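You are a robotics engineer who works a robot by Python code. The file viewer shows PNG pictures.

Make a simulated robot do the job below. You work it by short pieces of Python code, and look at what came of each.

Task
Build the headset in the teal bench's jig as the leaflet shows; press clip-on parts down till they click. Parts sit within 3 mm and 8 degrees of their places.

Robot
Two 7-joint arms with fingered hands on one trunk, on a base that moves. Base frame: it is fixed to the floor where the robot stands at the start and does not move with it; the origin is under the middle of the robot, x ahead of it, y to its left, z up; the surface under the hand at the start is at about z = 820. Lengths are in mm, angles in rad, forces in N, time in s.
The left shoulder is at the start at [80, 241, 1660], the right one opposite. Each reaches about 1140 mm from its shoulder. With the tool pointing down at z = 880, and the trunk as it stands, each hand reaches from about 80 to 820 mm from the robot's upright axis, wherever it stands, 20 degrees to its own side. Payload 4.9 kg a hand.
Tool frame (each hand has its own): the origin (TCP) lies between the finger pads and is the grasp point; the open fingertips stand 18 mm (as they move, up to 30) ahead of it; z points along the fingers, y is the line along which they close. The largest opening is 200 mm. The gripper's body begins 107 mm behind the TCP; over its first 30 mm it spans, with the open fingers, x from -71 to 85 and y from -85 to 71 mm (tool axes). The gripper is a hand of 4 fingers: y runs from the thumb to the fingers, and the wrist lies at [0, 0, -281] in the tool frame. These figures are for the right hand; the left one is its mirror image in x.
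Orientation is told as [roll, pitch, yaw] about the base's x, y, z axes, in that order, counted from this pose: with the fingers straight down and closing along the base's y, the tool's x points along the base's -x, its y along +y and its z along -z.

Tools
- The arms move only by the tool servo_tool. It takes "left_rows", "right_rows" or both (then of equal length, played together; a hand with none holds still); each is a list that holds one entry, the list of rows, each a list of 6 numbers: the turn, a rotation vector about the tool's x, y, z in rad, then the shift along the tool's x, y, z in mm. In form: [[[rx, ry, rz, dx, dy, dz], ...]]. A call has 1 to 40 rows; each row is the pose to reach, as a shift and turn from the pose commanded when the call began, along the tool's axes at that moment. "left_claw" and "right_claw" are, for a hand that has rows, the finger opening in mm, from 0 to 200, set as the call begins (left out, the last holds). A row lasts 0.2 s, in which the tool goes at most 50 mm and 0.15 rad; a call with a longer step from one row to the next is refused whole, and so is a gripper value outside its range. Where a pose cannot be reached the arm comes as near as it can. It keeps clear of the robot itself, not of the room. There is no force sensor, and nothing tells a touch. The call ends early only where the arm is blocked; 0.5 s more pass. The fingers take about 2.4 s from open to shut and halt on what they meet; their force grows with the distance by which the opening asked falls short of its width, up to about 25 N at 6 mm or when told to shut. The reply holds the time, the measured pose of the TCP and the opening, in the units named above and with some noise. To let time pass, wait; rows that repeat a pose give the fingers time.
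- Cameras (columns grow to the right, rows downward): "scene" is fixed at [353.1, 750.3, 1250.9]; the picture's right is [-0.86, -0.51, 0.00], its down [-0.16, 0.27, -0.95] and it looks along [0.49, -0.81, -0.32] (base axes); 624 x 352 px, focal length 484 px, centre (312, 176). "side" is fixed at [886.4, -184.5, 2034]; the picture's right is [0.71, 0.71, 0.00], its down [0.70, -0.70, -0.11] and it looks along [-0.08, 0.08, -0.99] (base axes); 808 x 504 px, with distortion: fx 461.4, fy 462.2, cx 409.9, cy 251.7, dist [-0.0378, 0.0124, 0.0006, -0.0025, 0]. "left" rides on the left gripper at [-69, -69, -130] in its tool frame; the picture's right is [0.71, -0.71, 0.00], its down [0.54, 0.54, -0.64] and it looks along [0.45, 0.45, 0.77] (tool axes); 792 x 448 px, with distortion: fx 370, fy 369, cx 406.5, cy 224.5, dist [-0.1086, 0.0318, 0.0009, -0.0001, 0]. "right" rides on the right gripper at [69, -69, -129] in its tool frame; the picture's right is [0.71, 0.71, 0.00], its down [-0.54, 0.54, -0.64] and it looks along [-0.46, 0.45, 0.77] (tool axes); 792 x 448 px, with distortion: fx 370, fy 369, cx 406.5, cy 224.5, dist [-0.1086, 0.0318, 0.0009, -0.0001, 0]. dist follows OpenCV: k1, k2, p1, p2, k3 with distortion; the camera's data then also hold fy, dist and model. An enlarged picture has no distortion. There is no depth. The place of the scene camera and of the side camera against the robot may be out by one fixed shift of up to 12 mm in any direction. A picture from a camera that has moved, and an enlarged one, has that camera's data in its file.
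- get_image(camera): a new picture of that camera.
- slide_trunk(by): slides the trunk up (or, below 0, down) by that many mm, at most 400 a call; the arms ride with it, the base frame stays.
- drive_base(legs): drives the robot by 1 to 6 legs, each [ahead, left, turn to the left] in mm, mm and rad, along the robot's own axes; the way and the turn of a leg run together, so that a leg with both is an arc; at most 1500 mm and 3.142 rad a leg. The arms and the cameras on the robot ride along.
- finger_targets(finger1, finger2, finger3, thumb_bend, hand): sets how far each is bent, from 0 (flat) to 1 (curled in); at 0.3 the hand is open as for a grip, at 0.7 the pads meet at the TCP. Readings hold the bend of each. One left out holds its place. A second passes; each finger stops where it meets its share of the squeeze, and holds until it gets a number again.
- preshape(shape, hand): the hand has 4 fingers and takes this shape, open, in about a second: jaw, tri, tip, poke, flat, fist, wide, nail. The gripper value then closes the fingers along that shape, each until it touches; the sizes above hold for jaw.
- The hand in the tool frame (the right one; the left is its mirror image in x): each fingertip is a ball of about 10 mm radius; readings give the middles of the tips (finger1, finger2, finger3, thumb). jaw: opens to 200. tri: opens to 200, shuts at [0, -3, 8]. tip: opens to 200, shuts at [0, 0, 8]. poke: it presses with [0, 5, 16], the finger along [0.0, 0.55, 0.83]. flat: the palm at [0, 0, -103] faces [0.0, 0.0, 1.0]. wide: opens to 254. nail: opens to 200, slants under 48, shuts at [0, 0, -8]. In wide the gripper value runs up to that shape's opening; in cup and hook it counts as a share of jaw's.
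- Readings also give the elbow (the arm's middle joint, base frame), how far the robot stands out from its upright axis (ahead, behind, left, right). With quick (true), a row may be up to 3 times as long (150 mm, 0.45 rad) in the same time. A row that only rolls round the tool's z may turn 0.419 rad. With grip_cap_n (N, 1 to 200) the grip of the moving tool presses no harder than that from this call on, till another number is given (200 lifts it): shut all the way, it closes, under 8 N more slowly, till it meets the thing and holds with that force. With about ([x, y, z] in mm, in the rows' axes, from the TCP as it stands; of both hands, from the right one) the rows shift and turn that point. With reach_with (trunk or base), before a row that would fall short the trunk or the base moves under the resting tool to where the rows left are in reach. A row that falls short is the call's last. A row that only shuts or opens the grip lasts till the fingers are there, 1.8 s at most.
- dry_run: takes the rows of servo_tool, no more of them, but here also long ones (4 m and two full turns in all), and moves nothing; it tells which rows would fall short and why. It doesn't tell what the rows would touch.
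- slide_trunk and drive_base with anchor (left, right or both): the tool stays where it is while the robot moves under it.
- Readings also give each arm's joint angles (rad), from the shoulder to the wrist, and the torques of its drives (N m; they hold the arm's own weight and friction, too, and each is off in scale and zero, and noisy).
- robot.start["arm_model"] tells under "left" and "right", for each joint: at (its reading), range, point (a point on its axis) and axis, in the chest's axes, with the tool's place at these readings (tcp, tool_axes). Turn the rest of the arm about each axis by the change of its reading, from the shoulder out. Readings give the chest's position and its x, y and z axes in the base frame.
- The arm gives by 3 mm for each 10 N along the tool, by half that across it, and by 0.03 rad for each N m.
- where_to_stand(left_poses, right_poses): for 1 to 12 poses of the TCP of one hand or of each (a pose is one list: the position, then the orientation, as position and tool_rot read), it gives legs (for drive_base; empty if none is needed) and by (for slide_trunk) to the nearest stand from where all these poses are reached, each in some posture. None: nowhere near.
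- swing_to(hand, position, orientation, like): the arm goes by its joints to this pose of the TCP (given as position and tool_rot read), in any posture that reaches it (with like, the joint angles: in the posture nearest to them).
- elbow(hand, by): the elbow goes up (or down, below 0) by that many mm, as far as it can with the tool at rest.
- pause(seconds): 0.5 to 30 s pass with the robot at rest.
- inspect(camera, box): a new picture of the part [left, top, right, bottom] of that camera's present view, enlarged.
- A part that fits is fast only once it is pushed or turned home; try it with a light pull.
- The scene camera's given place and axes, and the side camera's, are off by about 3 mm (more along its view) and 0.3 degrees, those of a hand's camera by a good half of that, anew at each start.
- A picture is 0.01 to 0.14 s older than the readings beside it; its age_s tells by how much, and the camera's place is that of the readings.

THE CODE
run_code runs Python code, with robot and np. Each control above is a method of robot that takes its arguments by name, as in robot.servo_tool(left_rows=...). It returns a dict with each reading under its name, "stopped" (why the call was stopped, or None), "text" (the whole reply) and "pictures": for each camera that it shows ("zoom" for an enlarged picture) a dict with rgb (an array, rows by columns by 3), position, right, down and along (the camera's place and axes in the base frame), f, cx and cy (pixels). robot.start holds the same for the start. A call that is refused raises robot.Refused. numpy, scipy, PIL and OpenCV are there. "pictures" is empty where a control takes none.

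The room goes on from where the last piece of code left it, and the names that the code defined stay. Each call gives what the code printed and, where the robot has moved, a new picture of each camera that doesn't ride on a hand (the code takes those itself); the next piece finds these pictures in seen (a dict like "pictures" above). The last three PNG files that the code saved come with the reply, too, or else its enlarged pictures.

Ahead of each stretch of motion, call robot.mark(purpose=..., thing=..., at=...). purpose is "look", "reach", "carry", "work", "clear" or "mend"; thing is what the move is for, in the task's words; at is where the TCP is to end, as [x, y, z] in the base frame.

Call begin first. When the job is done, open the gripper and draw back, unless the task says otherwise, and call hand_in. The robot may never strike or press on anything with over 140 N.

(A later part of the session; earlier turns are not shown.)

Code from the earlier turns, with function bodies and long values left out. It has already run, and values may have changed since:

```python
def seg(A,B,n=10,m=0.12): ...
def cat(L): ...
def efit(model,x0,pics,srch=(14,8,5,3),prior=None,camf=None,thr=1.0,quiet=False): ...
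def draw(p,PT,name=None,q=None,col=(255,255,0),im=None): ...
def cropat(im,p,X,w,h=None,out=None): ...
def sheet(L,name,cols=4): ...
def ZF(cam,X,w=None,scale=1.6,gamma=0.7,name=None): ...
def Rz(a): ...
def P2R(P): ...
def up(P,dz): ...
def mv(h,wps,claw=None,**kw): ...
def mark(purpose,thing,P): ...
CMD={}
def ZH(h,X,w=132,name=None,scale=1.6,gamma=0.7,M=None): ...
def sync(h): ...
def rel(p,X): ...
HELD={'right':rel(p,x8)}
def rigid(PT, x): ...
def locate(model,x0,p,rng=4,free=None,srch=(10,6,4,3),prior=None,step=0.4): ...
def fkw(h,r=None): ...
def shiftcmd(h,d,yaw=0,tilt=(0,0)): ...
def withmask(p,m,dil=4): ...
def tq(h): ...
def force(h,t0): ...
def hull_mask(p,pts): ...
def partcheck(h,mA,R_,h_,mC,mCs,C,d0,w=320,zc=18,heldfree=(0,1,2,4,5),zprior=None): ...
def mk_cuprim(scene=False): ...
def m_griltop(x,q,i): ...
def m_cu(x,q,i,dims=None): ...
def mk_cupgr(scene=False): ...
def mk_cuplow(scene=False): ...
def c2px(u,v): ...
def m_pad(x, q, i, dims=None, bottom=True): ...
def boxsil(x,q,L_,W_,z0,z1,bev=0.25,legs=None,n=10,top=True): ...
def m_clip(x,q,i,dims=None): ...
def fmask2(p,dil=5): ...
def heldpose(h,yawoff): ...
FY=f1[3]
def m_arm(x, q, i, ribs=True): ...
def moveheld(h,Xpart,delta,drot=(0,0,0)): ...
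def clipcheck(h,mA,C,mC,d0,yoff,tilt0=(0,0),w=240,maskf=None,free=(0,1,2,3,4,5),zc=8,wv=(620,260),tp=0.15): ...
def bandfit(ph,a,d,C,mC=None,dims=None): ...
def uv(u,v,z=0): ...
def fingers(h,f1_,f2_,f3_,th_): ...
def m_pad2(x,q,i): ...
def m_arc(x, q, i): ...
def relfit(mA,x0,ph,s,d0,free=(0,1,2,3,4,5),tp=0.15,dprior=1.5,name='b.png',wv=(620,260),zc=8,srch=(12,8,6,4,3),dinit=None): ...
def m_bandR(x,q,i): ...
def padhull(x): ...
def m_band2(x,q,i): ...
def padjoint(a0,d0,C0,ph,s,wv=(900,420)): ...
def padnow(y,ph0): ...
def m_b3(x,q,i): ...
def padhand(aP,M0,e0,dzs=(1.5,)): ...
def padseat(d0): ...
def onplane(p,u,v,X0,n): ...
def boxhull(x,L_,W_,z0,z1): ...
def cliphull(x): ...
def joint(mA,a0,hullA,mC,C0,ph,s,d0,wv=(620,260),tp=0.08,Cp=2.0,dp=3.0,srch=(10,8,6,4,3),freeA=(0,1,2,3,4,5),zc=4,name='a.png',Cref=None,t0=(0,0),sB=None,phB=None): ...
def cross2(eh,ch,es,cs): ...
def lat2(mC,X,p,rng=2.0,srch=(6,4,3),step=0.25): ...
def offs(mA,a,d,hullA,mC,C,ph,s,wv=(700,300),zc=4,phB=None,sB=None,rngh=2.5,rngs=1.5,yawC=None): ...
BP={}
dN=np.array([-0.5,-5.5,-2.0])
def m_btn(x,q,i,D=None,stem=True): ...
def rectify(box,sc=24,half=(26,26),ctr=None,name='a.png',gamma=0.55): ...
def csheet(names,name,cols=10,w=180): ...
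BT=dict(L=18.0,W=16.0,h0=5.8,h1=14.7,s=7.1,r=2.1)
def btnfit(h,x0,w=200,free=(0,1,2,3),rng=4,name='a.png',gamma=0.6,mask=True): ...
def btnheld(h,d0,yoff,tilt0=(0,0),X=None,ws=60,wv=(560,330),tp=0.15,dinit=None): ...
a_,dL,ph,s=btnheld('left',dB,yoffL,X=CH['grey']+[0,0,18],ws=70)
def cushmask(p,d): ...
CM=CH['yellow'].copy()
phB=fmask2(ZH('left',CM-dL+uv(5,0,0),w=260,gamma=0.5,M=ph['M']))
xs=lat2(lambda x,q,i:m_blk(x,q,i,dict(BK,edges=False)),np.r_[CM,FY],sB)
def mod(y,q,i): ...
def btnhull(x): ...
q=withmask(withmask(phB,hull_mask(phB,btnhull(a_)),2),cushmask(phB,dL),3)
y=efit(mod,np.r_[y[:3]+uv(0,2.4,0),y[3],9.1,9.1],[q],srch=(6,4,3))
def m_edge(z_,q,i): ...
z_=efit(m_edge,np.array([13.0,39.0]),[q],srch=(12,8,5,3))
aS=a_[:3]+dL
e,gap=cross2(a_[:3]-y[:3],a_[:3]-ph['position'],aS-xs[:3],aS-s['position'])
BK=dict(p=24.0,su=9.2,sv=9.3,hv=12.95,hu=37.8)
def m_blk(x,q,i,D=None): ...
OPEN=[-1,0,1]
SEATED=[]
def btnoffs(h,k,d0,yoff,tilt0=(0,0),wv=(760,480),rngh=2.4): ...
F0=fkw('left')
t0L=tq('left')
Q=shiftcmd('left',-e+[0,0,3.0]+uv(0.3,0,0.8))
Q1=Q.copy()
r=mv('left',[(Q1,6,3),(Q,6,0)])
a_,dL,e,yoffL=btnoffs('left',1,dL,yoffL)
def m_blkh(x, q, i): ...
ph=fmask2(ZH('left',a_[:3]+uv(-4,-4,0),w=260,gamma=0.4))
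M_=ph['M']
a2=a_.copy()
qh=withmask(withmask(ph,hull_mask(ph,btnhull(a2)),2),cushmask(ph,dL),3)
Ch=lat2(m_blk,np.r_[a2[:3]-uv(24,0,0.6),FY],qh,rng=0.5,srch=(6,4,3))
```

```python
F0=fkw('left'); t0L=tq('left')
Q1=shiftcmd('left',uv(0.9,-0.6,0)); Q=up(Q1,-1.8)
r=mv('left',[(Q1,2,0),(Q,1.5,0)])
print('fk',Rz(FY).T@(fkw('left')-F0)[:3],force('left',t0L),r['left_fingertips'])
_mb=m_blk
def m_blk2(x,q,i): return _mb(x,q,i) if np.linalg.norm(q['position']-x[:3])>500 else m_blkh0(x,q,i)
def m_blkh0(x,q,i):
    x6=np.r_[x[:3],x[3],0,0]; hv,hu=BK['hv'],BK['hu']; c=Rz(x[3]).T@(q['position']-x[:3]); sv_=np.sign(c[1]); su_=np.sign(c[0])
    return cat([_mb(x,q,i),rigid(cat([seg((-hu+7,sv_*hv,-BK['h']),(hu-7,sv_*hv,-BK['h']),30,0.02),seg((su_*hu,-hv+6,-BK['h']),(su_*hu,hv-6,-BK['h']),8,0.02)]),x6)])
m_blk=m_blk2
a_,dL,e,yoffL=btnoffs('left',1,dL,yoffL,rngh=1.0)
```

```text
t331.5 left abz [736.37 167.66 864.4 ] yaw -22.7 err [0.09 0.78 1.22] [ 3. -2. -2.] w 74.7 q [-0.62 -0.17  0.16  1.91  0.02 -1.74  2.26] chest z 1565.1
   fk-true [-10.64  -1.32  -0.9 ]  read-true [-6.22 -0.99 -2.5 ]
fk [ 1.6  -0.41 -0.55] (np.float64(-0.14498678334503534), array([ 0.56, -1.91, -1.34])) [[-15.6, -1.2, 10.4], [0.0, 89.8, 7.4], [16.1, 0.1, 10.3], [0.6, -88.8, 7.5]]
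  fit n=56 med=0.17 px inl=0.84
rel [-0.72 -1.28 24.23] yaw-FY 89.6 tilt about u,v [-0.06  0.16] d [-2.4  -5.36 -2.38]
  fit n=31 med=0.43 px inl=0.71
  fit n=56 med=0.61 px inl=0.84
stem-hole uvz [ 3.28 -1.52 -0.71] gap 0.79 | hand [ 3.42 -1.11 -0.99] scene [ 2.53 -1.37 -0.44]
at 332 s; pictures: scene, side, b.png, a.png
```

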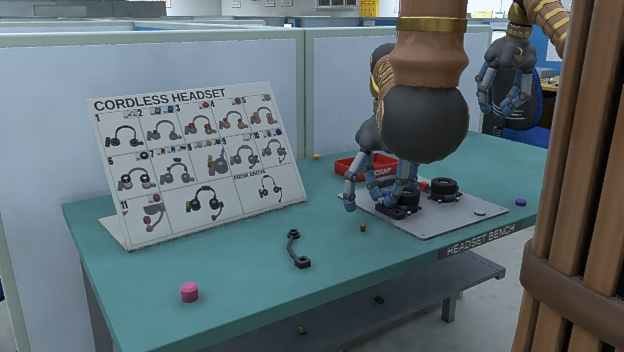

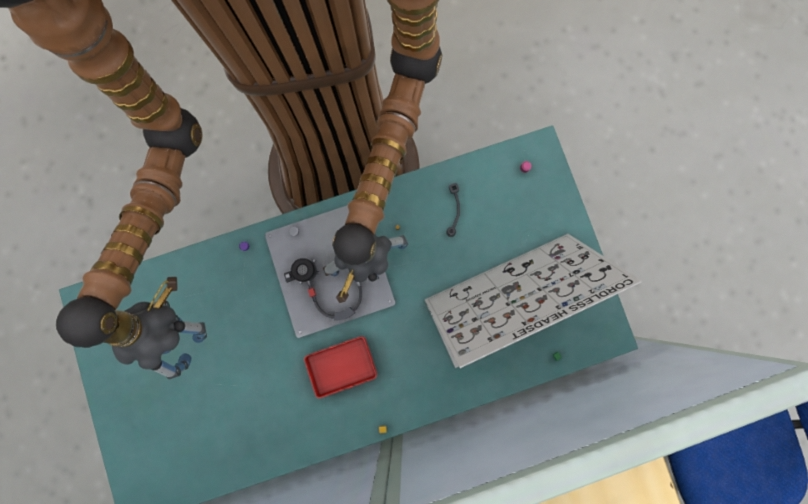

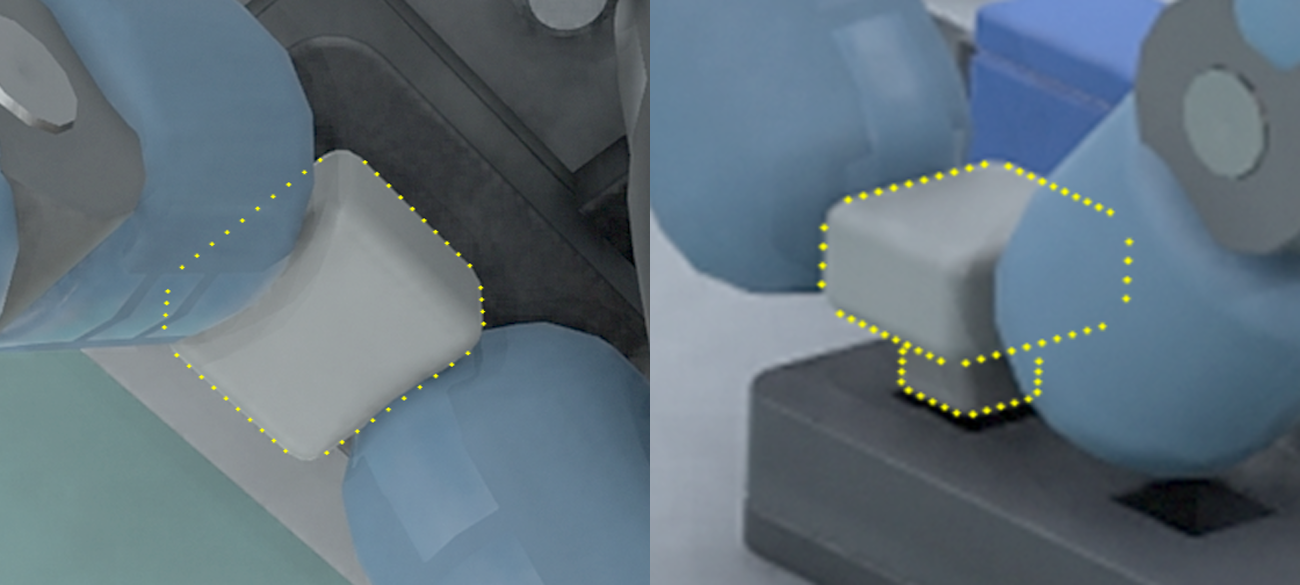

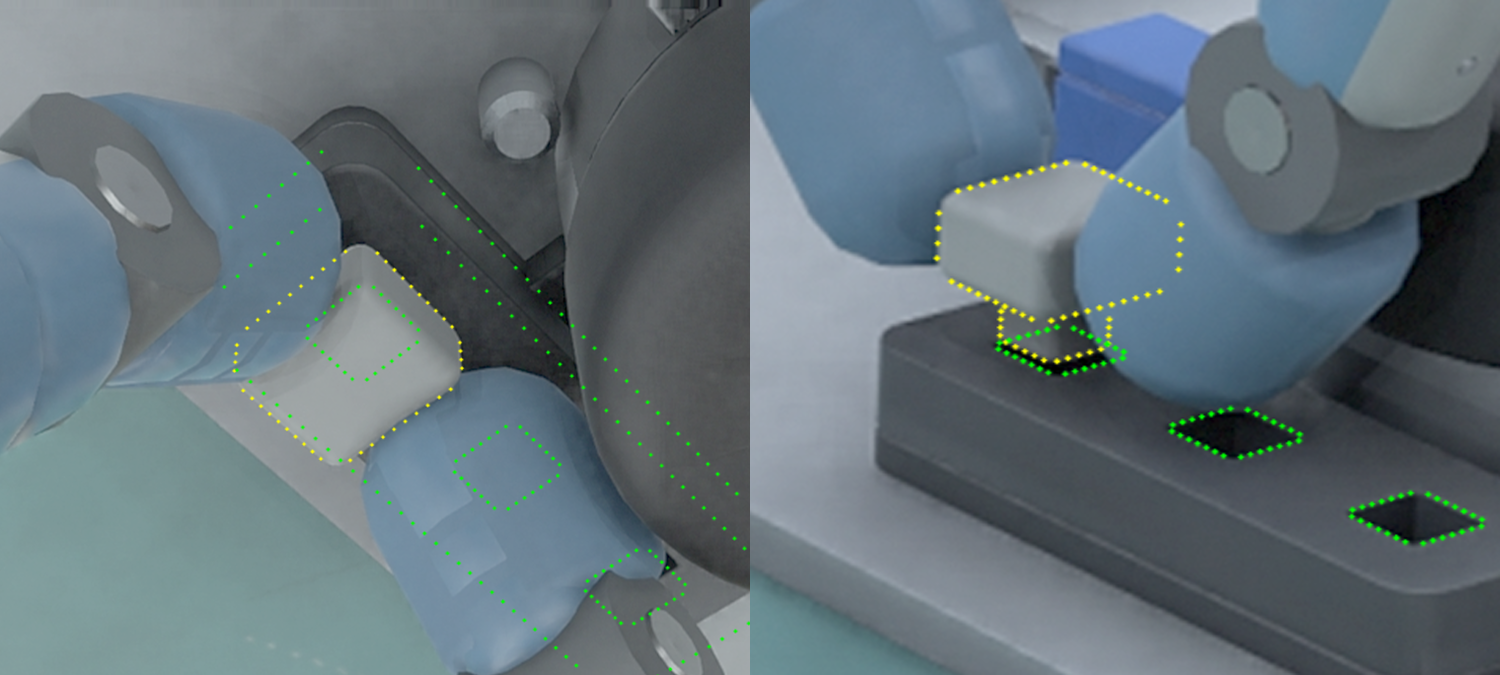

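```python
def btnoffs(h,k,d0,yoff,e0,tilt0=(0,0),wv=(760,400),rngh=1.0):
    C=CM+uv(24*k,0,0)
    a,d,ph,s=btnheld(h,d0,yoff,tilt0,X=C+uv(-8*k,0,6),ws=66)
    aS=np.r_[a[:3]+d,a[3:]]; C0=a[:3]-uv(*e0)-uv(24*k,0,0)
    phB=fmask2(ZH(h,C0+uv(18*k,-3,0),w=260,gamma=0.42,M=ph['M']))
    qh=withmask(withmask(phB,hull_mask(phB,btnhull(a)),2),cushmask(phB,CM-C0),3); qs=withmask(s,hull_mask(s,btnhull(aS)),2)
    for kk in SEATED:
        xk=np.r_[CM+uv(24*kk,0,-BT['h0']),FY+np.pi/2,0,0]; qs=withmask(qs,hull_mask(s,boxhull(xk,18,16,5.8,14.7)),2); xk[:3]-=CM-C0; qh=withmask(qh,hull_mask(phB,boxhull(xk,19,17,5.8,14.7)),3)
    Ch=lat2(m_blk,np.r_[C0,FY],qh,rng=rngh,srch=(6,4,3),step=0.2); Cs=lat2(m_blk,np.r_[CM,FY],qs,rng=0.75)
    e,gap=cross2(a[:3]-Ch[:3],a[:3]-ph['position'],aS[:3]-Cs[:3],aS[:3]-s['position']); e=e-uv(24*k,0,0)
    U=Rz(FY).T; print('stem-hole uvz',U@e,'gap %.2f'%gap,'| hand',U@(a[:3]-Ch[:3])-[24*k,0,0],'scene',U@(aS[:3]-Cs[:3])-[24*k,0,0])
    i1=draw(phB,m_blk(Ch,phB,0),col=(0,255,0),im=draw(phB,m_btn(a,phB,0))); i2=draw(s,m_blk(Cs,s,1),col=(0,255,0),im=draw(s,m_btn(aS,s,1)))
    sheet([cropat(i1,phB,a[:3]+uv(-4*k,0,2),wv[0],wv[0]*.9,750),cropat(i2,s,C+uv(-4*k,0,4),wv[1],wv[1]*.9,750)],'a.png',2)
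    HELD[h]=rel(ph,a[:3])
    return a,d,e,a[3]-ph['M'][5]
a_,dL,e,yoffL=btnoffs('left',1,dL,yoffL,(0.9,-0.1,0.4))
```

```text
fit n=56 med=0.16 px inl=0.91
rel [-0.6  -1.11 24.34] yaw-FY 89.8 tilt about u,v [0.67 0.69] d [-2.59 -5.19 -2.23]
  fit n=42 med=0.17 px inl=0.90
  fit n=61 med=0.55 px inl=0.80
stem-hole uvz [0.65 0.05 0.37] gap 0.30 | hand [ 0.63 -0.13  0.55] scene [ 2.17 -1.13 -0.39]
at 332 s; pictures: b.png, a.png
```

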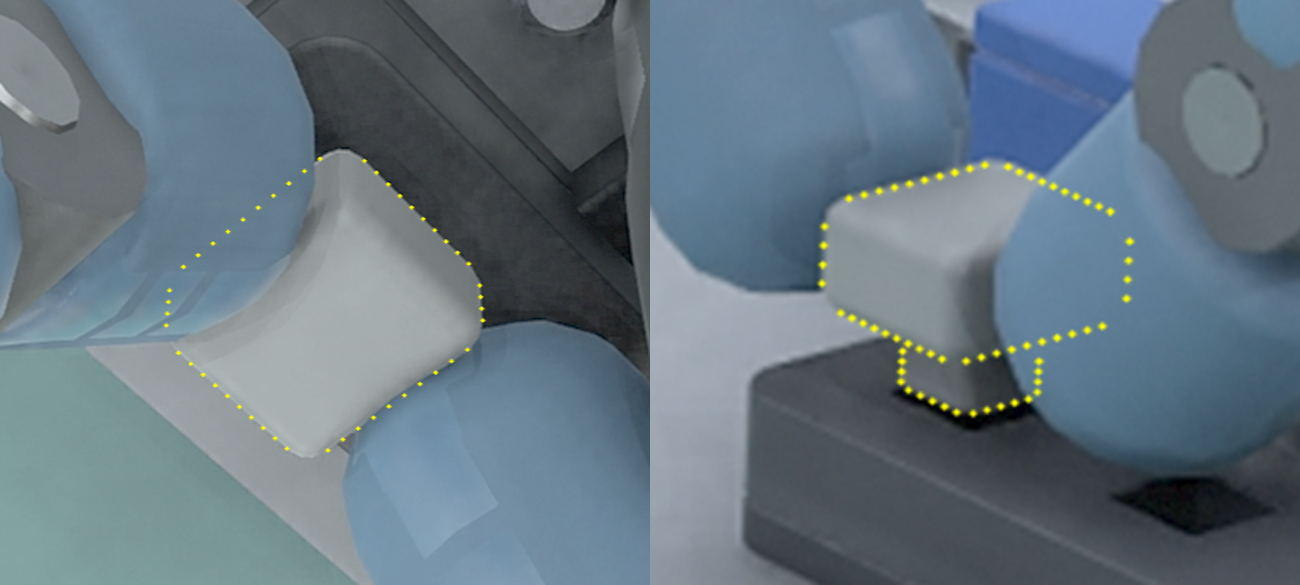

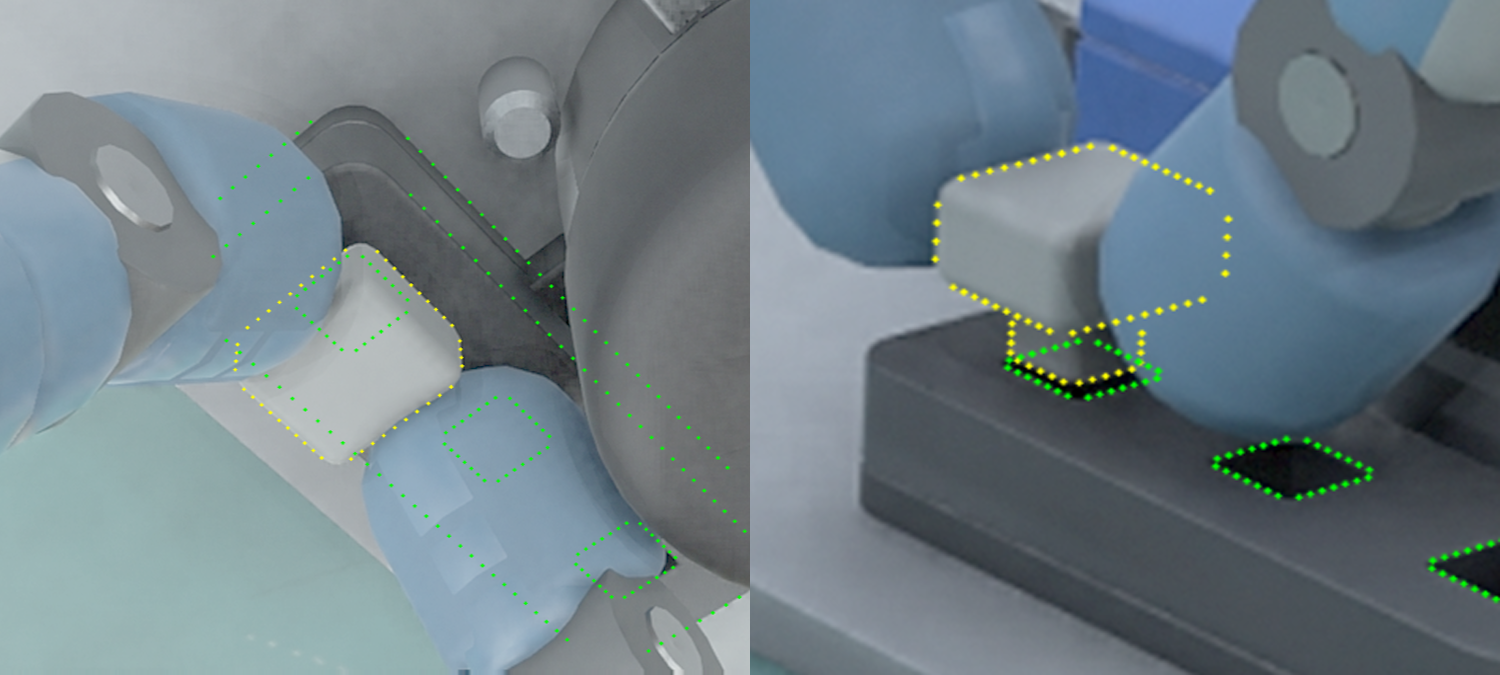

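```python
F0=fkw('left'); t0L=tq('left')
r=mv('left',[(shiftcmd('left',uv(-0.5,0,-2.0)),1.5,0)])
df=Rz(FY).T@(fkw('left')-F0)[:3]; print('fk',df,force('left',t0L),r['left_fingertips'])
a_,dL,e,yoffL=btnoffs('left',1,dL,yoffL,Rz(FY).T@e+df)
```

```text
t332.4 left abz [734.8  166.77 860.7 ] yaw -22.7 err [-1.26  0.46 -0.48] [ 4. -1. -2.] w 74.4 q [-0.62 -0.17  0.16  1.9   0.02 -1.73  2.26] chest z 1565.5
   fk-true [-10.12   0.2   -1.34]  read-true [-7.29 -1.87 -4.2 ]
fk [ 0.04  1.51 -2.45] (np.float64(0.217372997491434), array([-0.35,  2.07,  1.46])) [[-15.1, -1.1, 9.7], [0.0, 89.8, 7.4], [14.8, -0.1, 9.9], [0.6, -88.8, 7.5]]
  fit n=53 med=0.26 px inl=0.87
rel [-1.49 -1.63 23.27] yaw-FY 90.5 tilt about u,v [-1.37  5.05] d [-0.14 -4.7  -1.59]
  fit n=44 med=0.84 px inl=0.73
  fit n=31 med=0.52 px inl=0.77
stem-hole uvz [-0.12  1.18 -1.14] gap 1.13 | hand [ 0.06  1.78 -1.55] scene [ 2.58 -2.05 -2.82]
at 332 s; pictures: scene, side, b.png, a.png
```

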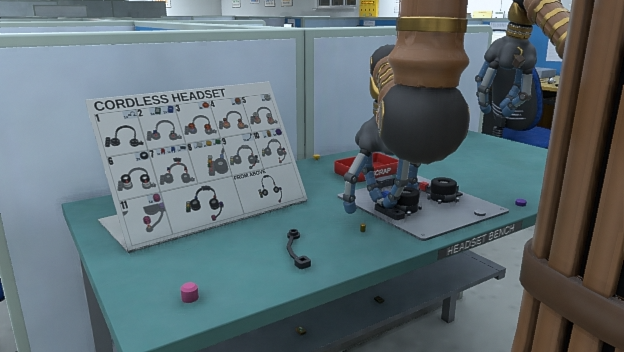

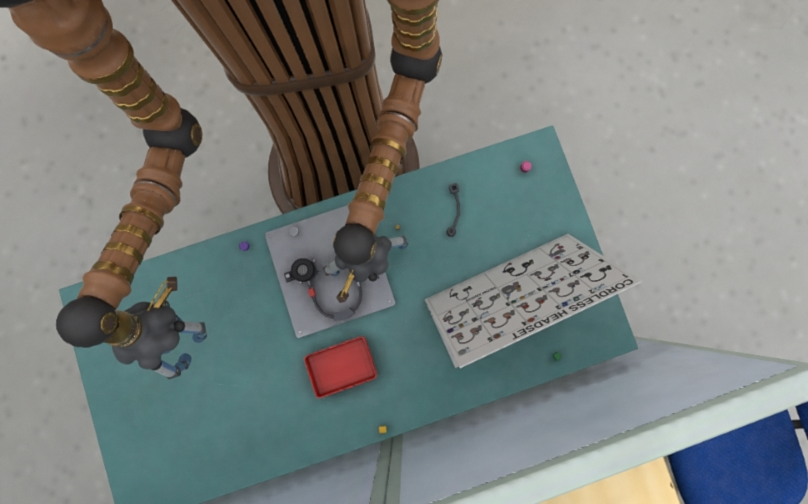

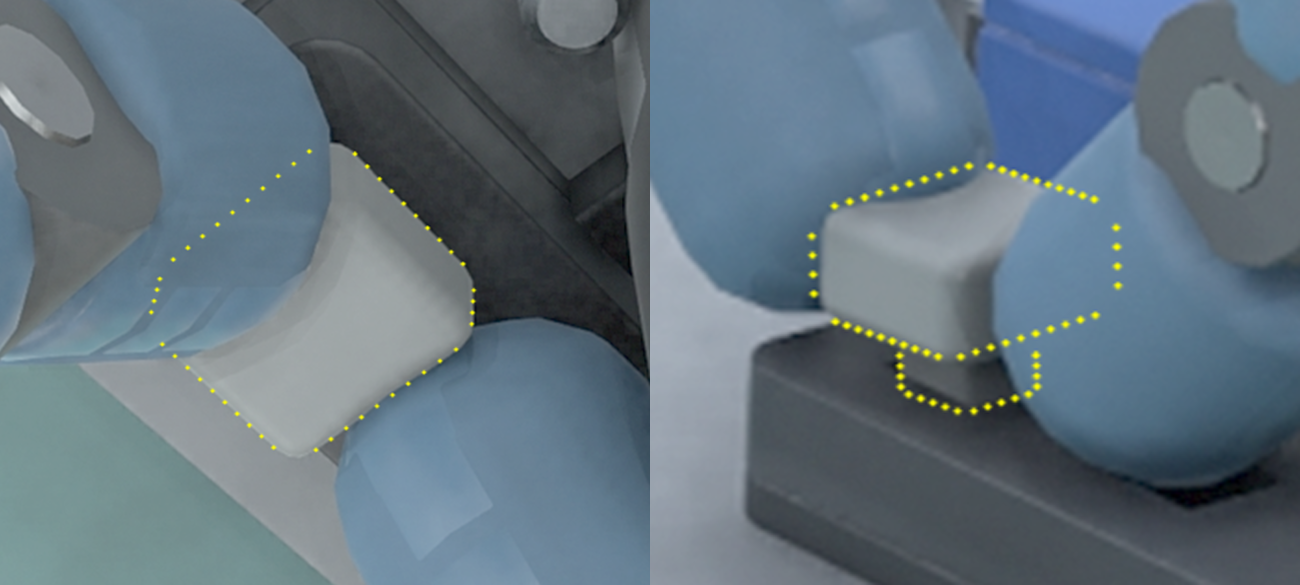

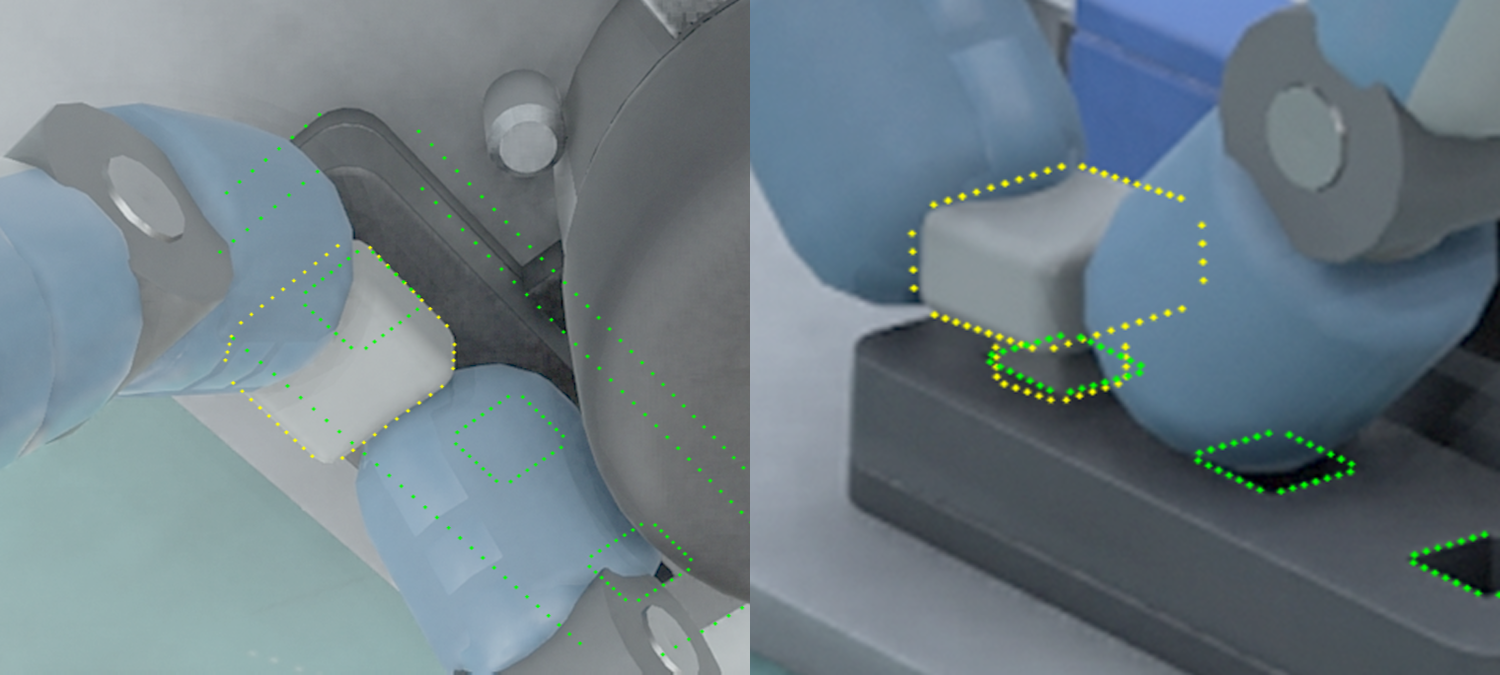

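```python
mark('clear','grey button',CMD['left'])
r=fingers('left',0.66,0.385,0.66,0.39)
sG0=ZF('scene',CM+uv(12,0,4),w=44,gamma=0.55,name='b.png')
HELD['left']=np.array([-0.8,-1.2,26.5])
x0=heldpose('left',yoffL); xg,ph=btnfit('left',x0,rng=3,w=240,gamma=0.5)
```

```text
t333.7 [[-18.0, -0.7, 10.5], [0.0, 89.8, 7.4], [14.8, -0.1, 9.9], [0.6, -88.8, 7.5]] [0.66, 0.38, 0.67, 0.4]
  fit n=26 med=0.13 px inl=0.96
rel [-2.   -1.32 23.64] yaw rel 85.4 x [ 734.09 -178.61  837.06] tilt [0. 0.]
at 334 s; pictures: scene, side, b.png, a.png
```

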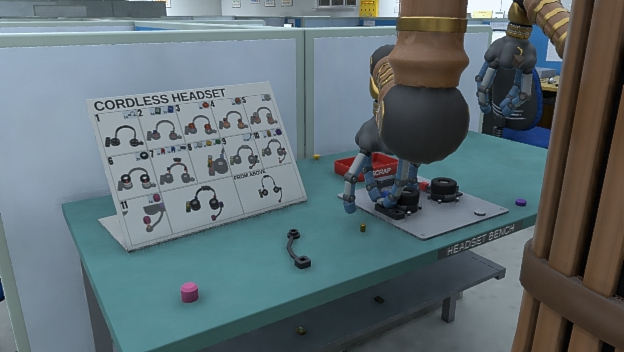

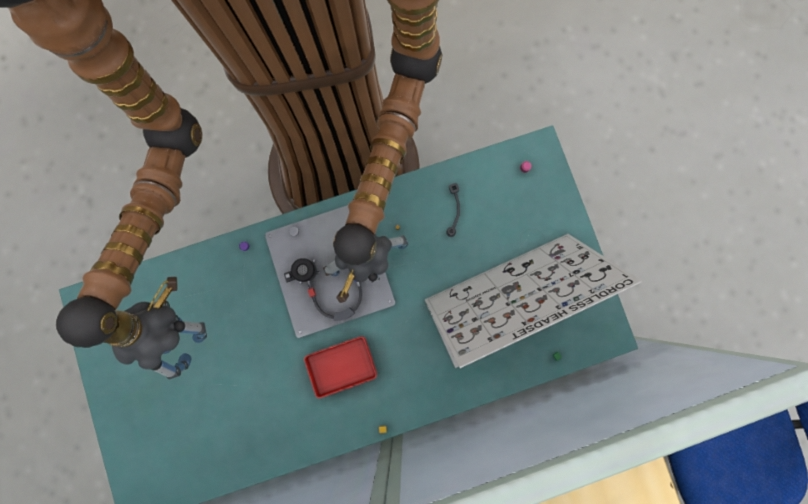

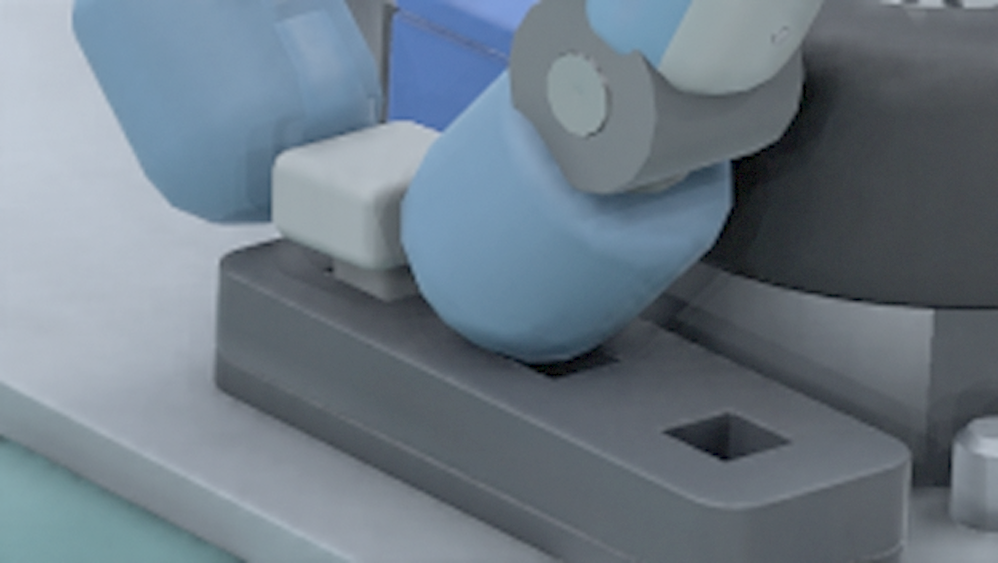

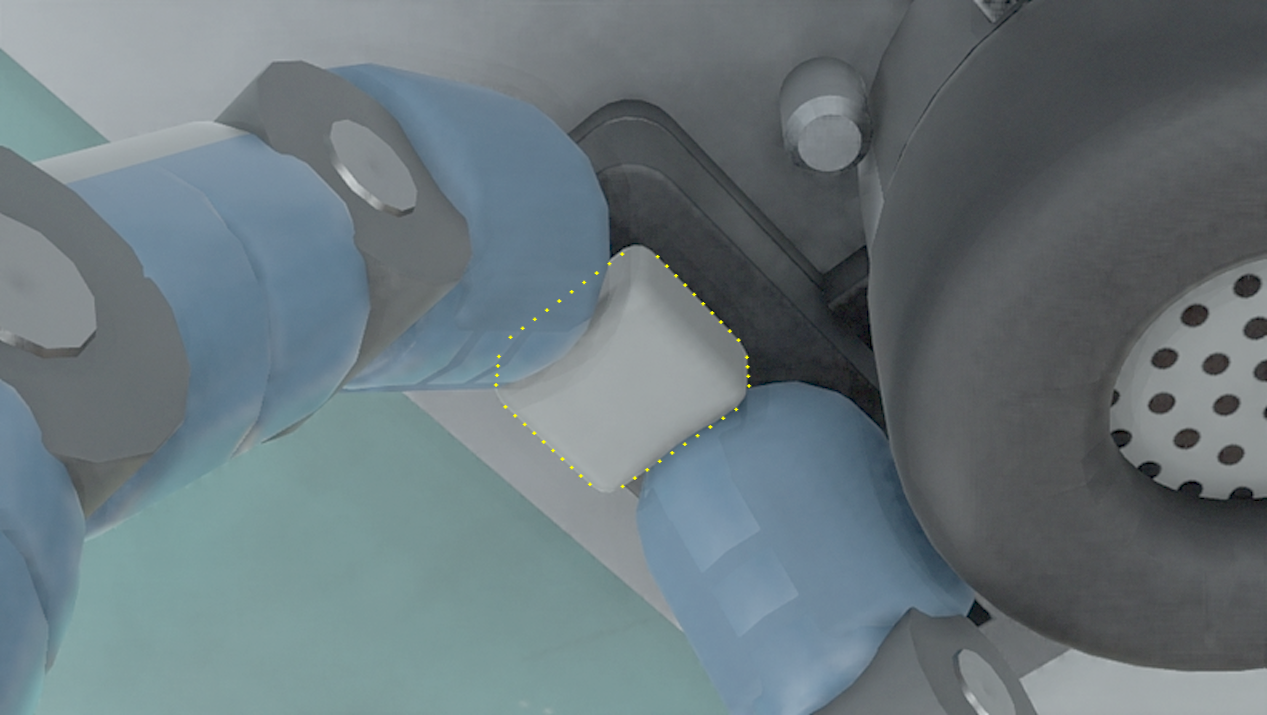

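```python
r=fingers('left',0.635,0.385,0.65,0.39)
sG0=ZF('scene',CM+uv(12,0,4),w=44,gamma=0.55,name='b.png')
HELD['left']=np.array([-1.2,-1.2,26.5])
x0=heldpose('left',yoffL); xg,ph=btnfit('left',x0,rng=3,w=240,gamma=0.5)
```

```text
t334.7 [[-22.7, -1.2, 10.5], [0.0, 89.8, 7.4], [15.2, 0.3, 10.4], [0.6, -88.8, 7.5]] [0.64, 0.38, 0.66, 0.4]
  fit n=44 med=0.11 px inl=1.00
rel [-1.82 -1.34 25.95] yaw rel 88.1 x [ 733.63 -178.45  834.84] tilt [0. 0.]
at 335 s; pictures: scene, side, b.png, a.png
```

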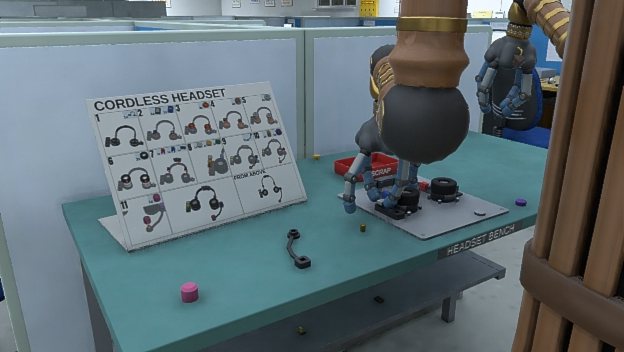

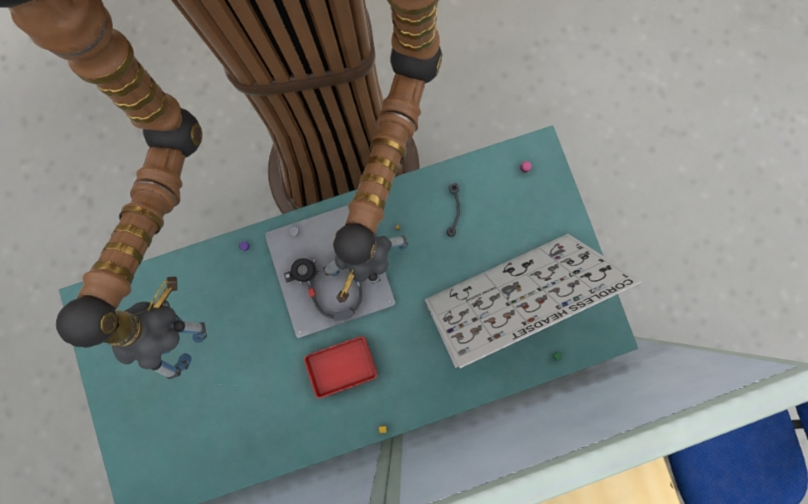

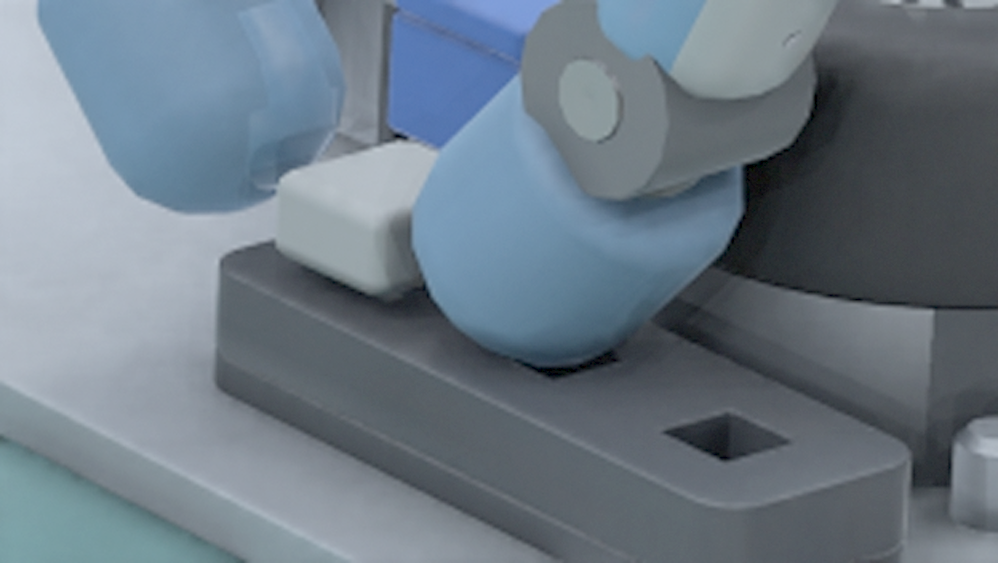

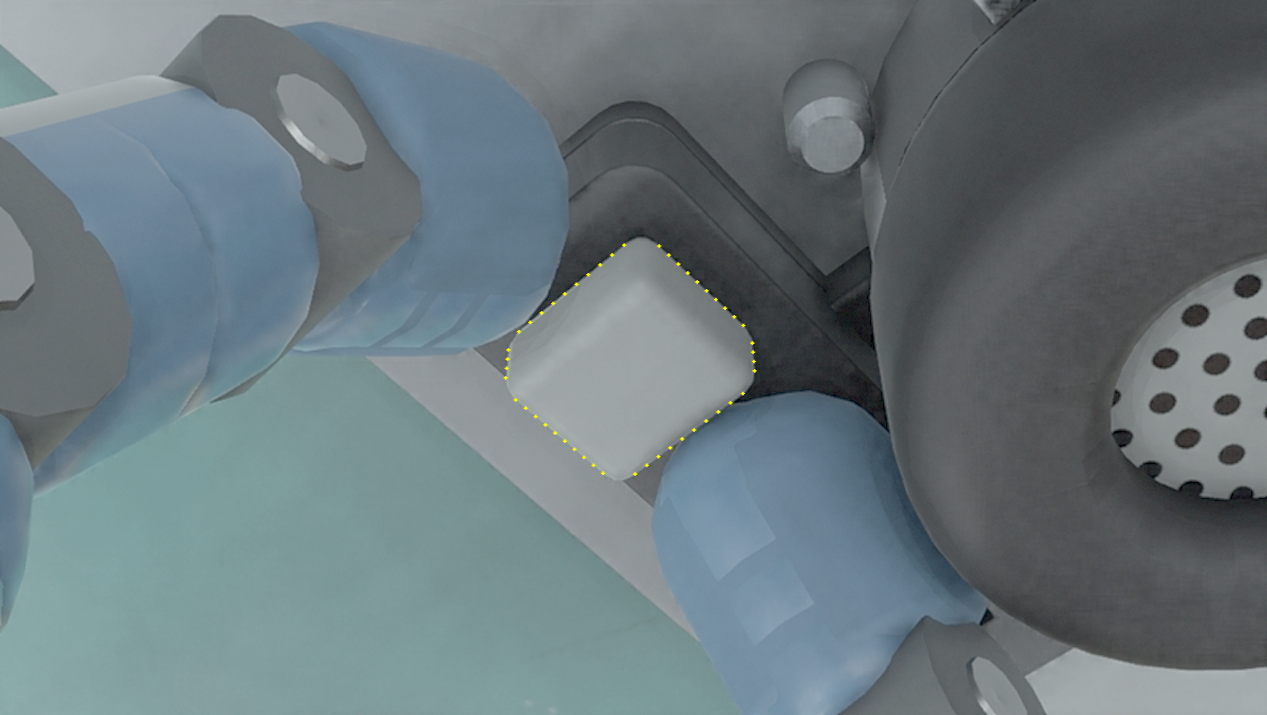

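```python
def press2(h,toprel,what,lat=(0,0),over=12.5,spare=(0.385,0.39),contact=17.0,lift=27.5):
    B=shiftcmd(h,P2R(CMD[h])@np.array([lat[0],lat[1],0])); zc=contact-toprel
    mark('work','press the %s home'%what,up(B,zc-over))
    A=up(CMD[h],(lift-toprel)*0.6)
    mv(h,[(A,10,2),(up(B,lift-toprel),10,0)],grip_cap_n=200.0)
    fingers(h,0.74,spare[0],0.74,spare[1])
    t0=tq(h); F0=fkw(h)
    r=mv(h,[(up(B,zc-over),6,0)])
    print('fk',Rz(FY).T@(fkw(h)-F0)[:3],force(h,t0),r[h+'_fingertips']); return t0
t0L=press2('left',11.25,'grey button',lat=(-1.3,-0.8))
sG1=ZF('scene',CM+uv(12,0,4),w=44,gamma=0.55,name='b.png')
```

```text
t335.5 left abz [734.85 167.13 876.7 ] yaw -22.7 err [-1.95  2.   -0.73] [ 3. -3. -2.] w 75.7 q [-0.61 -0.17  0.16  1.94  0.02 -1.77  2.26] chest z 1565.5
   fk-true [-13.15   0.26  -1.56]  read-true [-8.59 -0.8  -4.45]
t336.6 [[-10.6, 0.0, 7.2], [0.0, 89.8, 7.4], [5.0, -0.5, 4.0], [-1.0, -86.6, 8.6]] [0.7, 0.38, 0.72, 0.41]
t337.9 left abz [738.1  164.61 862.9 ] yaw -22.7 err [-0.15 -1.7   8.47] [-1. -7. -3.] w 73.5 q [-0.61 -0.16  0.15  1.9   0.02 -1.73  2.25] chest z 1564.3
   fk-true [-8.84 -1.25  6.41]  read-true [-5.34 -3.32  4.75]
fk [  4.2   -1.61 -14.99] (np.float64(-21.06607955979036), array([ -2.44,   1.62, -19.54])) [[-8.3, 0.9, 5.0], [0.0, 89.8, 7.4], [7.3, 1.1, 3.3], [-1.0, -86.6, 8.6]]
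at 338 s; pictures: scene, side, b.png
```

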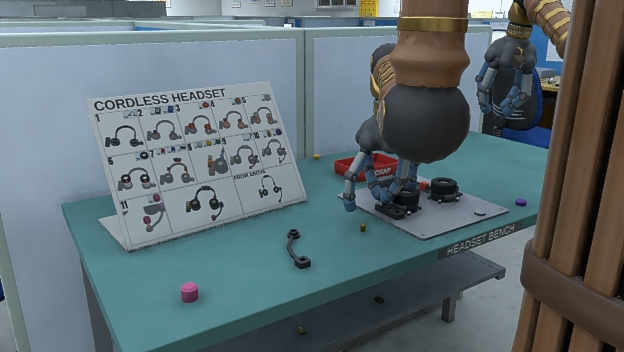

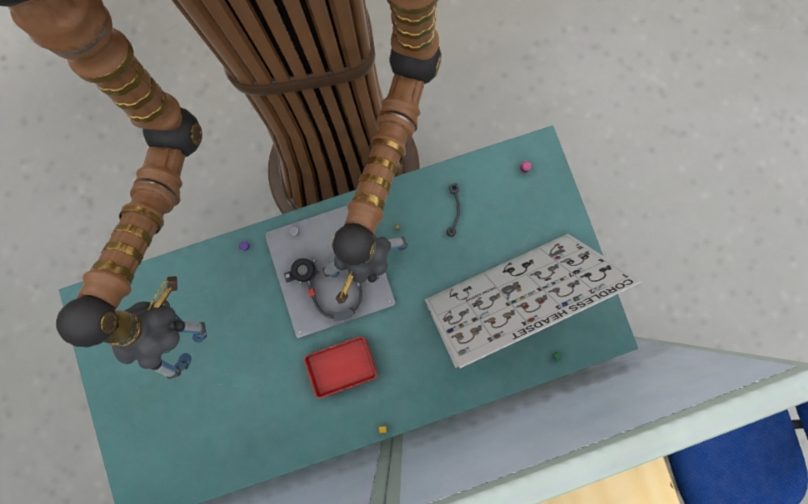

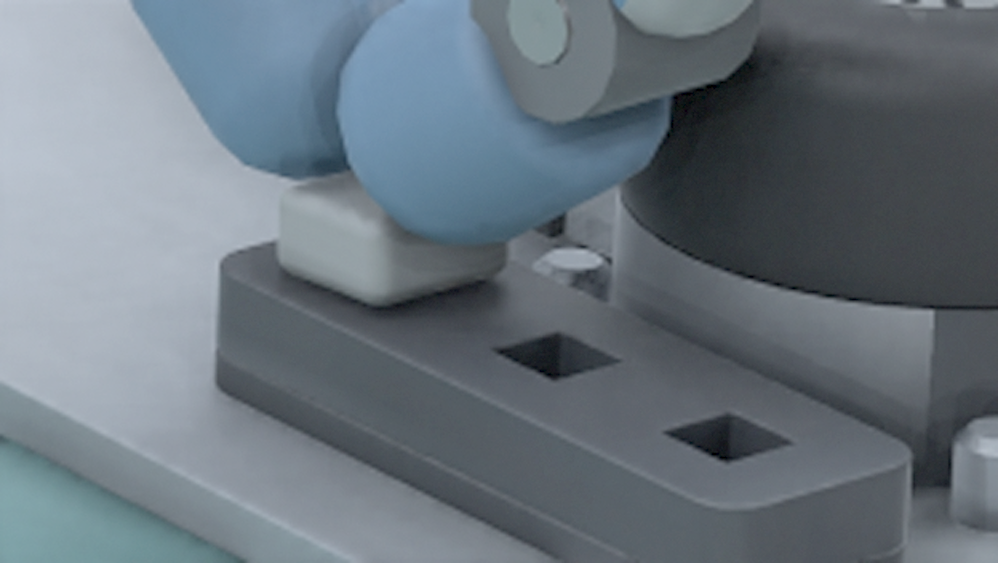

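```python
sync('left'); CMD['left'][2]-=8
mark('clear','grey button',up(CMD['left'],55))
r=mv('left',[(up(CMD['left'],55),20,0)])
Xn=BP['green'][:3]-dN; Xn[2]=820.7; yn=BP['green'][3]-np.pi/2
mark('reach','green button',Xn+[0,0,22])
r=fingers('left',0.64,0.55,0.64,0.27)
sG2=ZF('scene',CM+uv(12,0,4),w=44,gamma=0.55,name='b.png')
xs_=locate(m_btn,np.r_[CM+uv(24,0,-5.8),FY+np.pi/2,0,0],sG2,rng=1.2,free=(0,2,3)) 
mb_=lambda x,q,i:m_btn(x,q,i,stem=False)
xs_=lat2(mb_,np.r_[CM+uv(24,0,-5.8),FY+np.pi/2,0,0],sG2,rng=1.5); Cs=lat2(m_blk,np.r_[CM,FY],withmask(sG2,hull_mask(sG2,btnhull(xs_)),3),rng=0.75)
print('seated offset',Rz(FY).T@(xs_[:3]-Cs[:3])-[24,0,-5.8])
draw(sG2,mb_(xs_,sG2,0),name='a.png');
```

```text
t339.1 left abz [736.1  167.31 909.6 ] yaw -22.6 err [-0.6  3.3 -0.3] [-0. -3.  2.] w 72.0 q [-0.6  -0.15  0.15  2.01  0.02 -1.85  2.25] chest z 1566.4
   fk-true [-12.21  -0.15   0.77]  read-true [-7.34 -0.62 -3.55]
t340.3 [[-24.7, -0.1, 8.2], [-0.4, 48.4, 7.4], [24.4, -0.4, 8.1], [0.7, -106.3, 8.7]] [0.64, 0.54, 0.64, 0.34]
  fit n=58 med=0.92 px inl=0.81
  fit n=45 med=0.64 px inl=0.91
  fit n=52 med=0.92 px inl=0.65
seated offset [ 0.08 -0.05  0.28]
at 340 s; pictures: scene, side, b.png, a.png
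```

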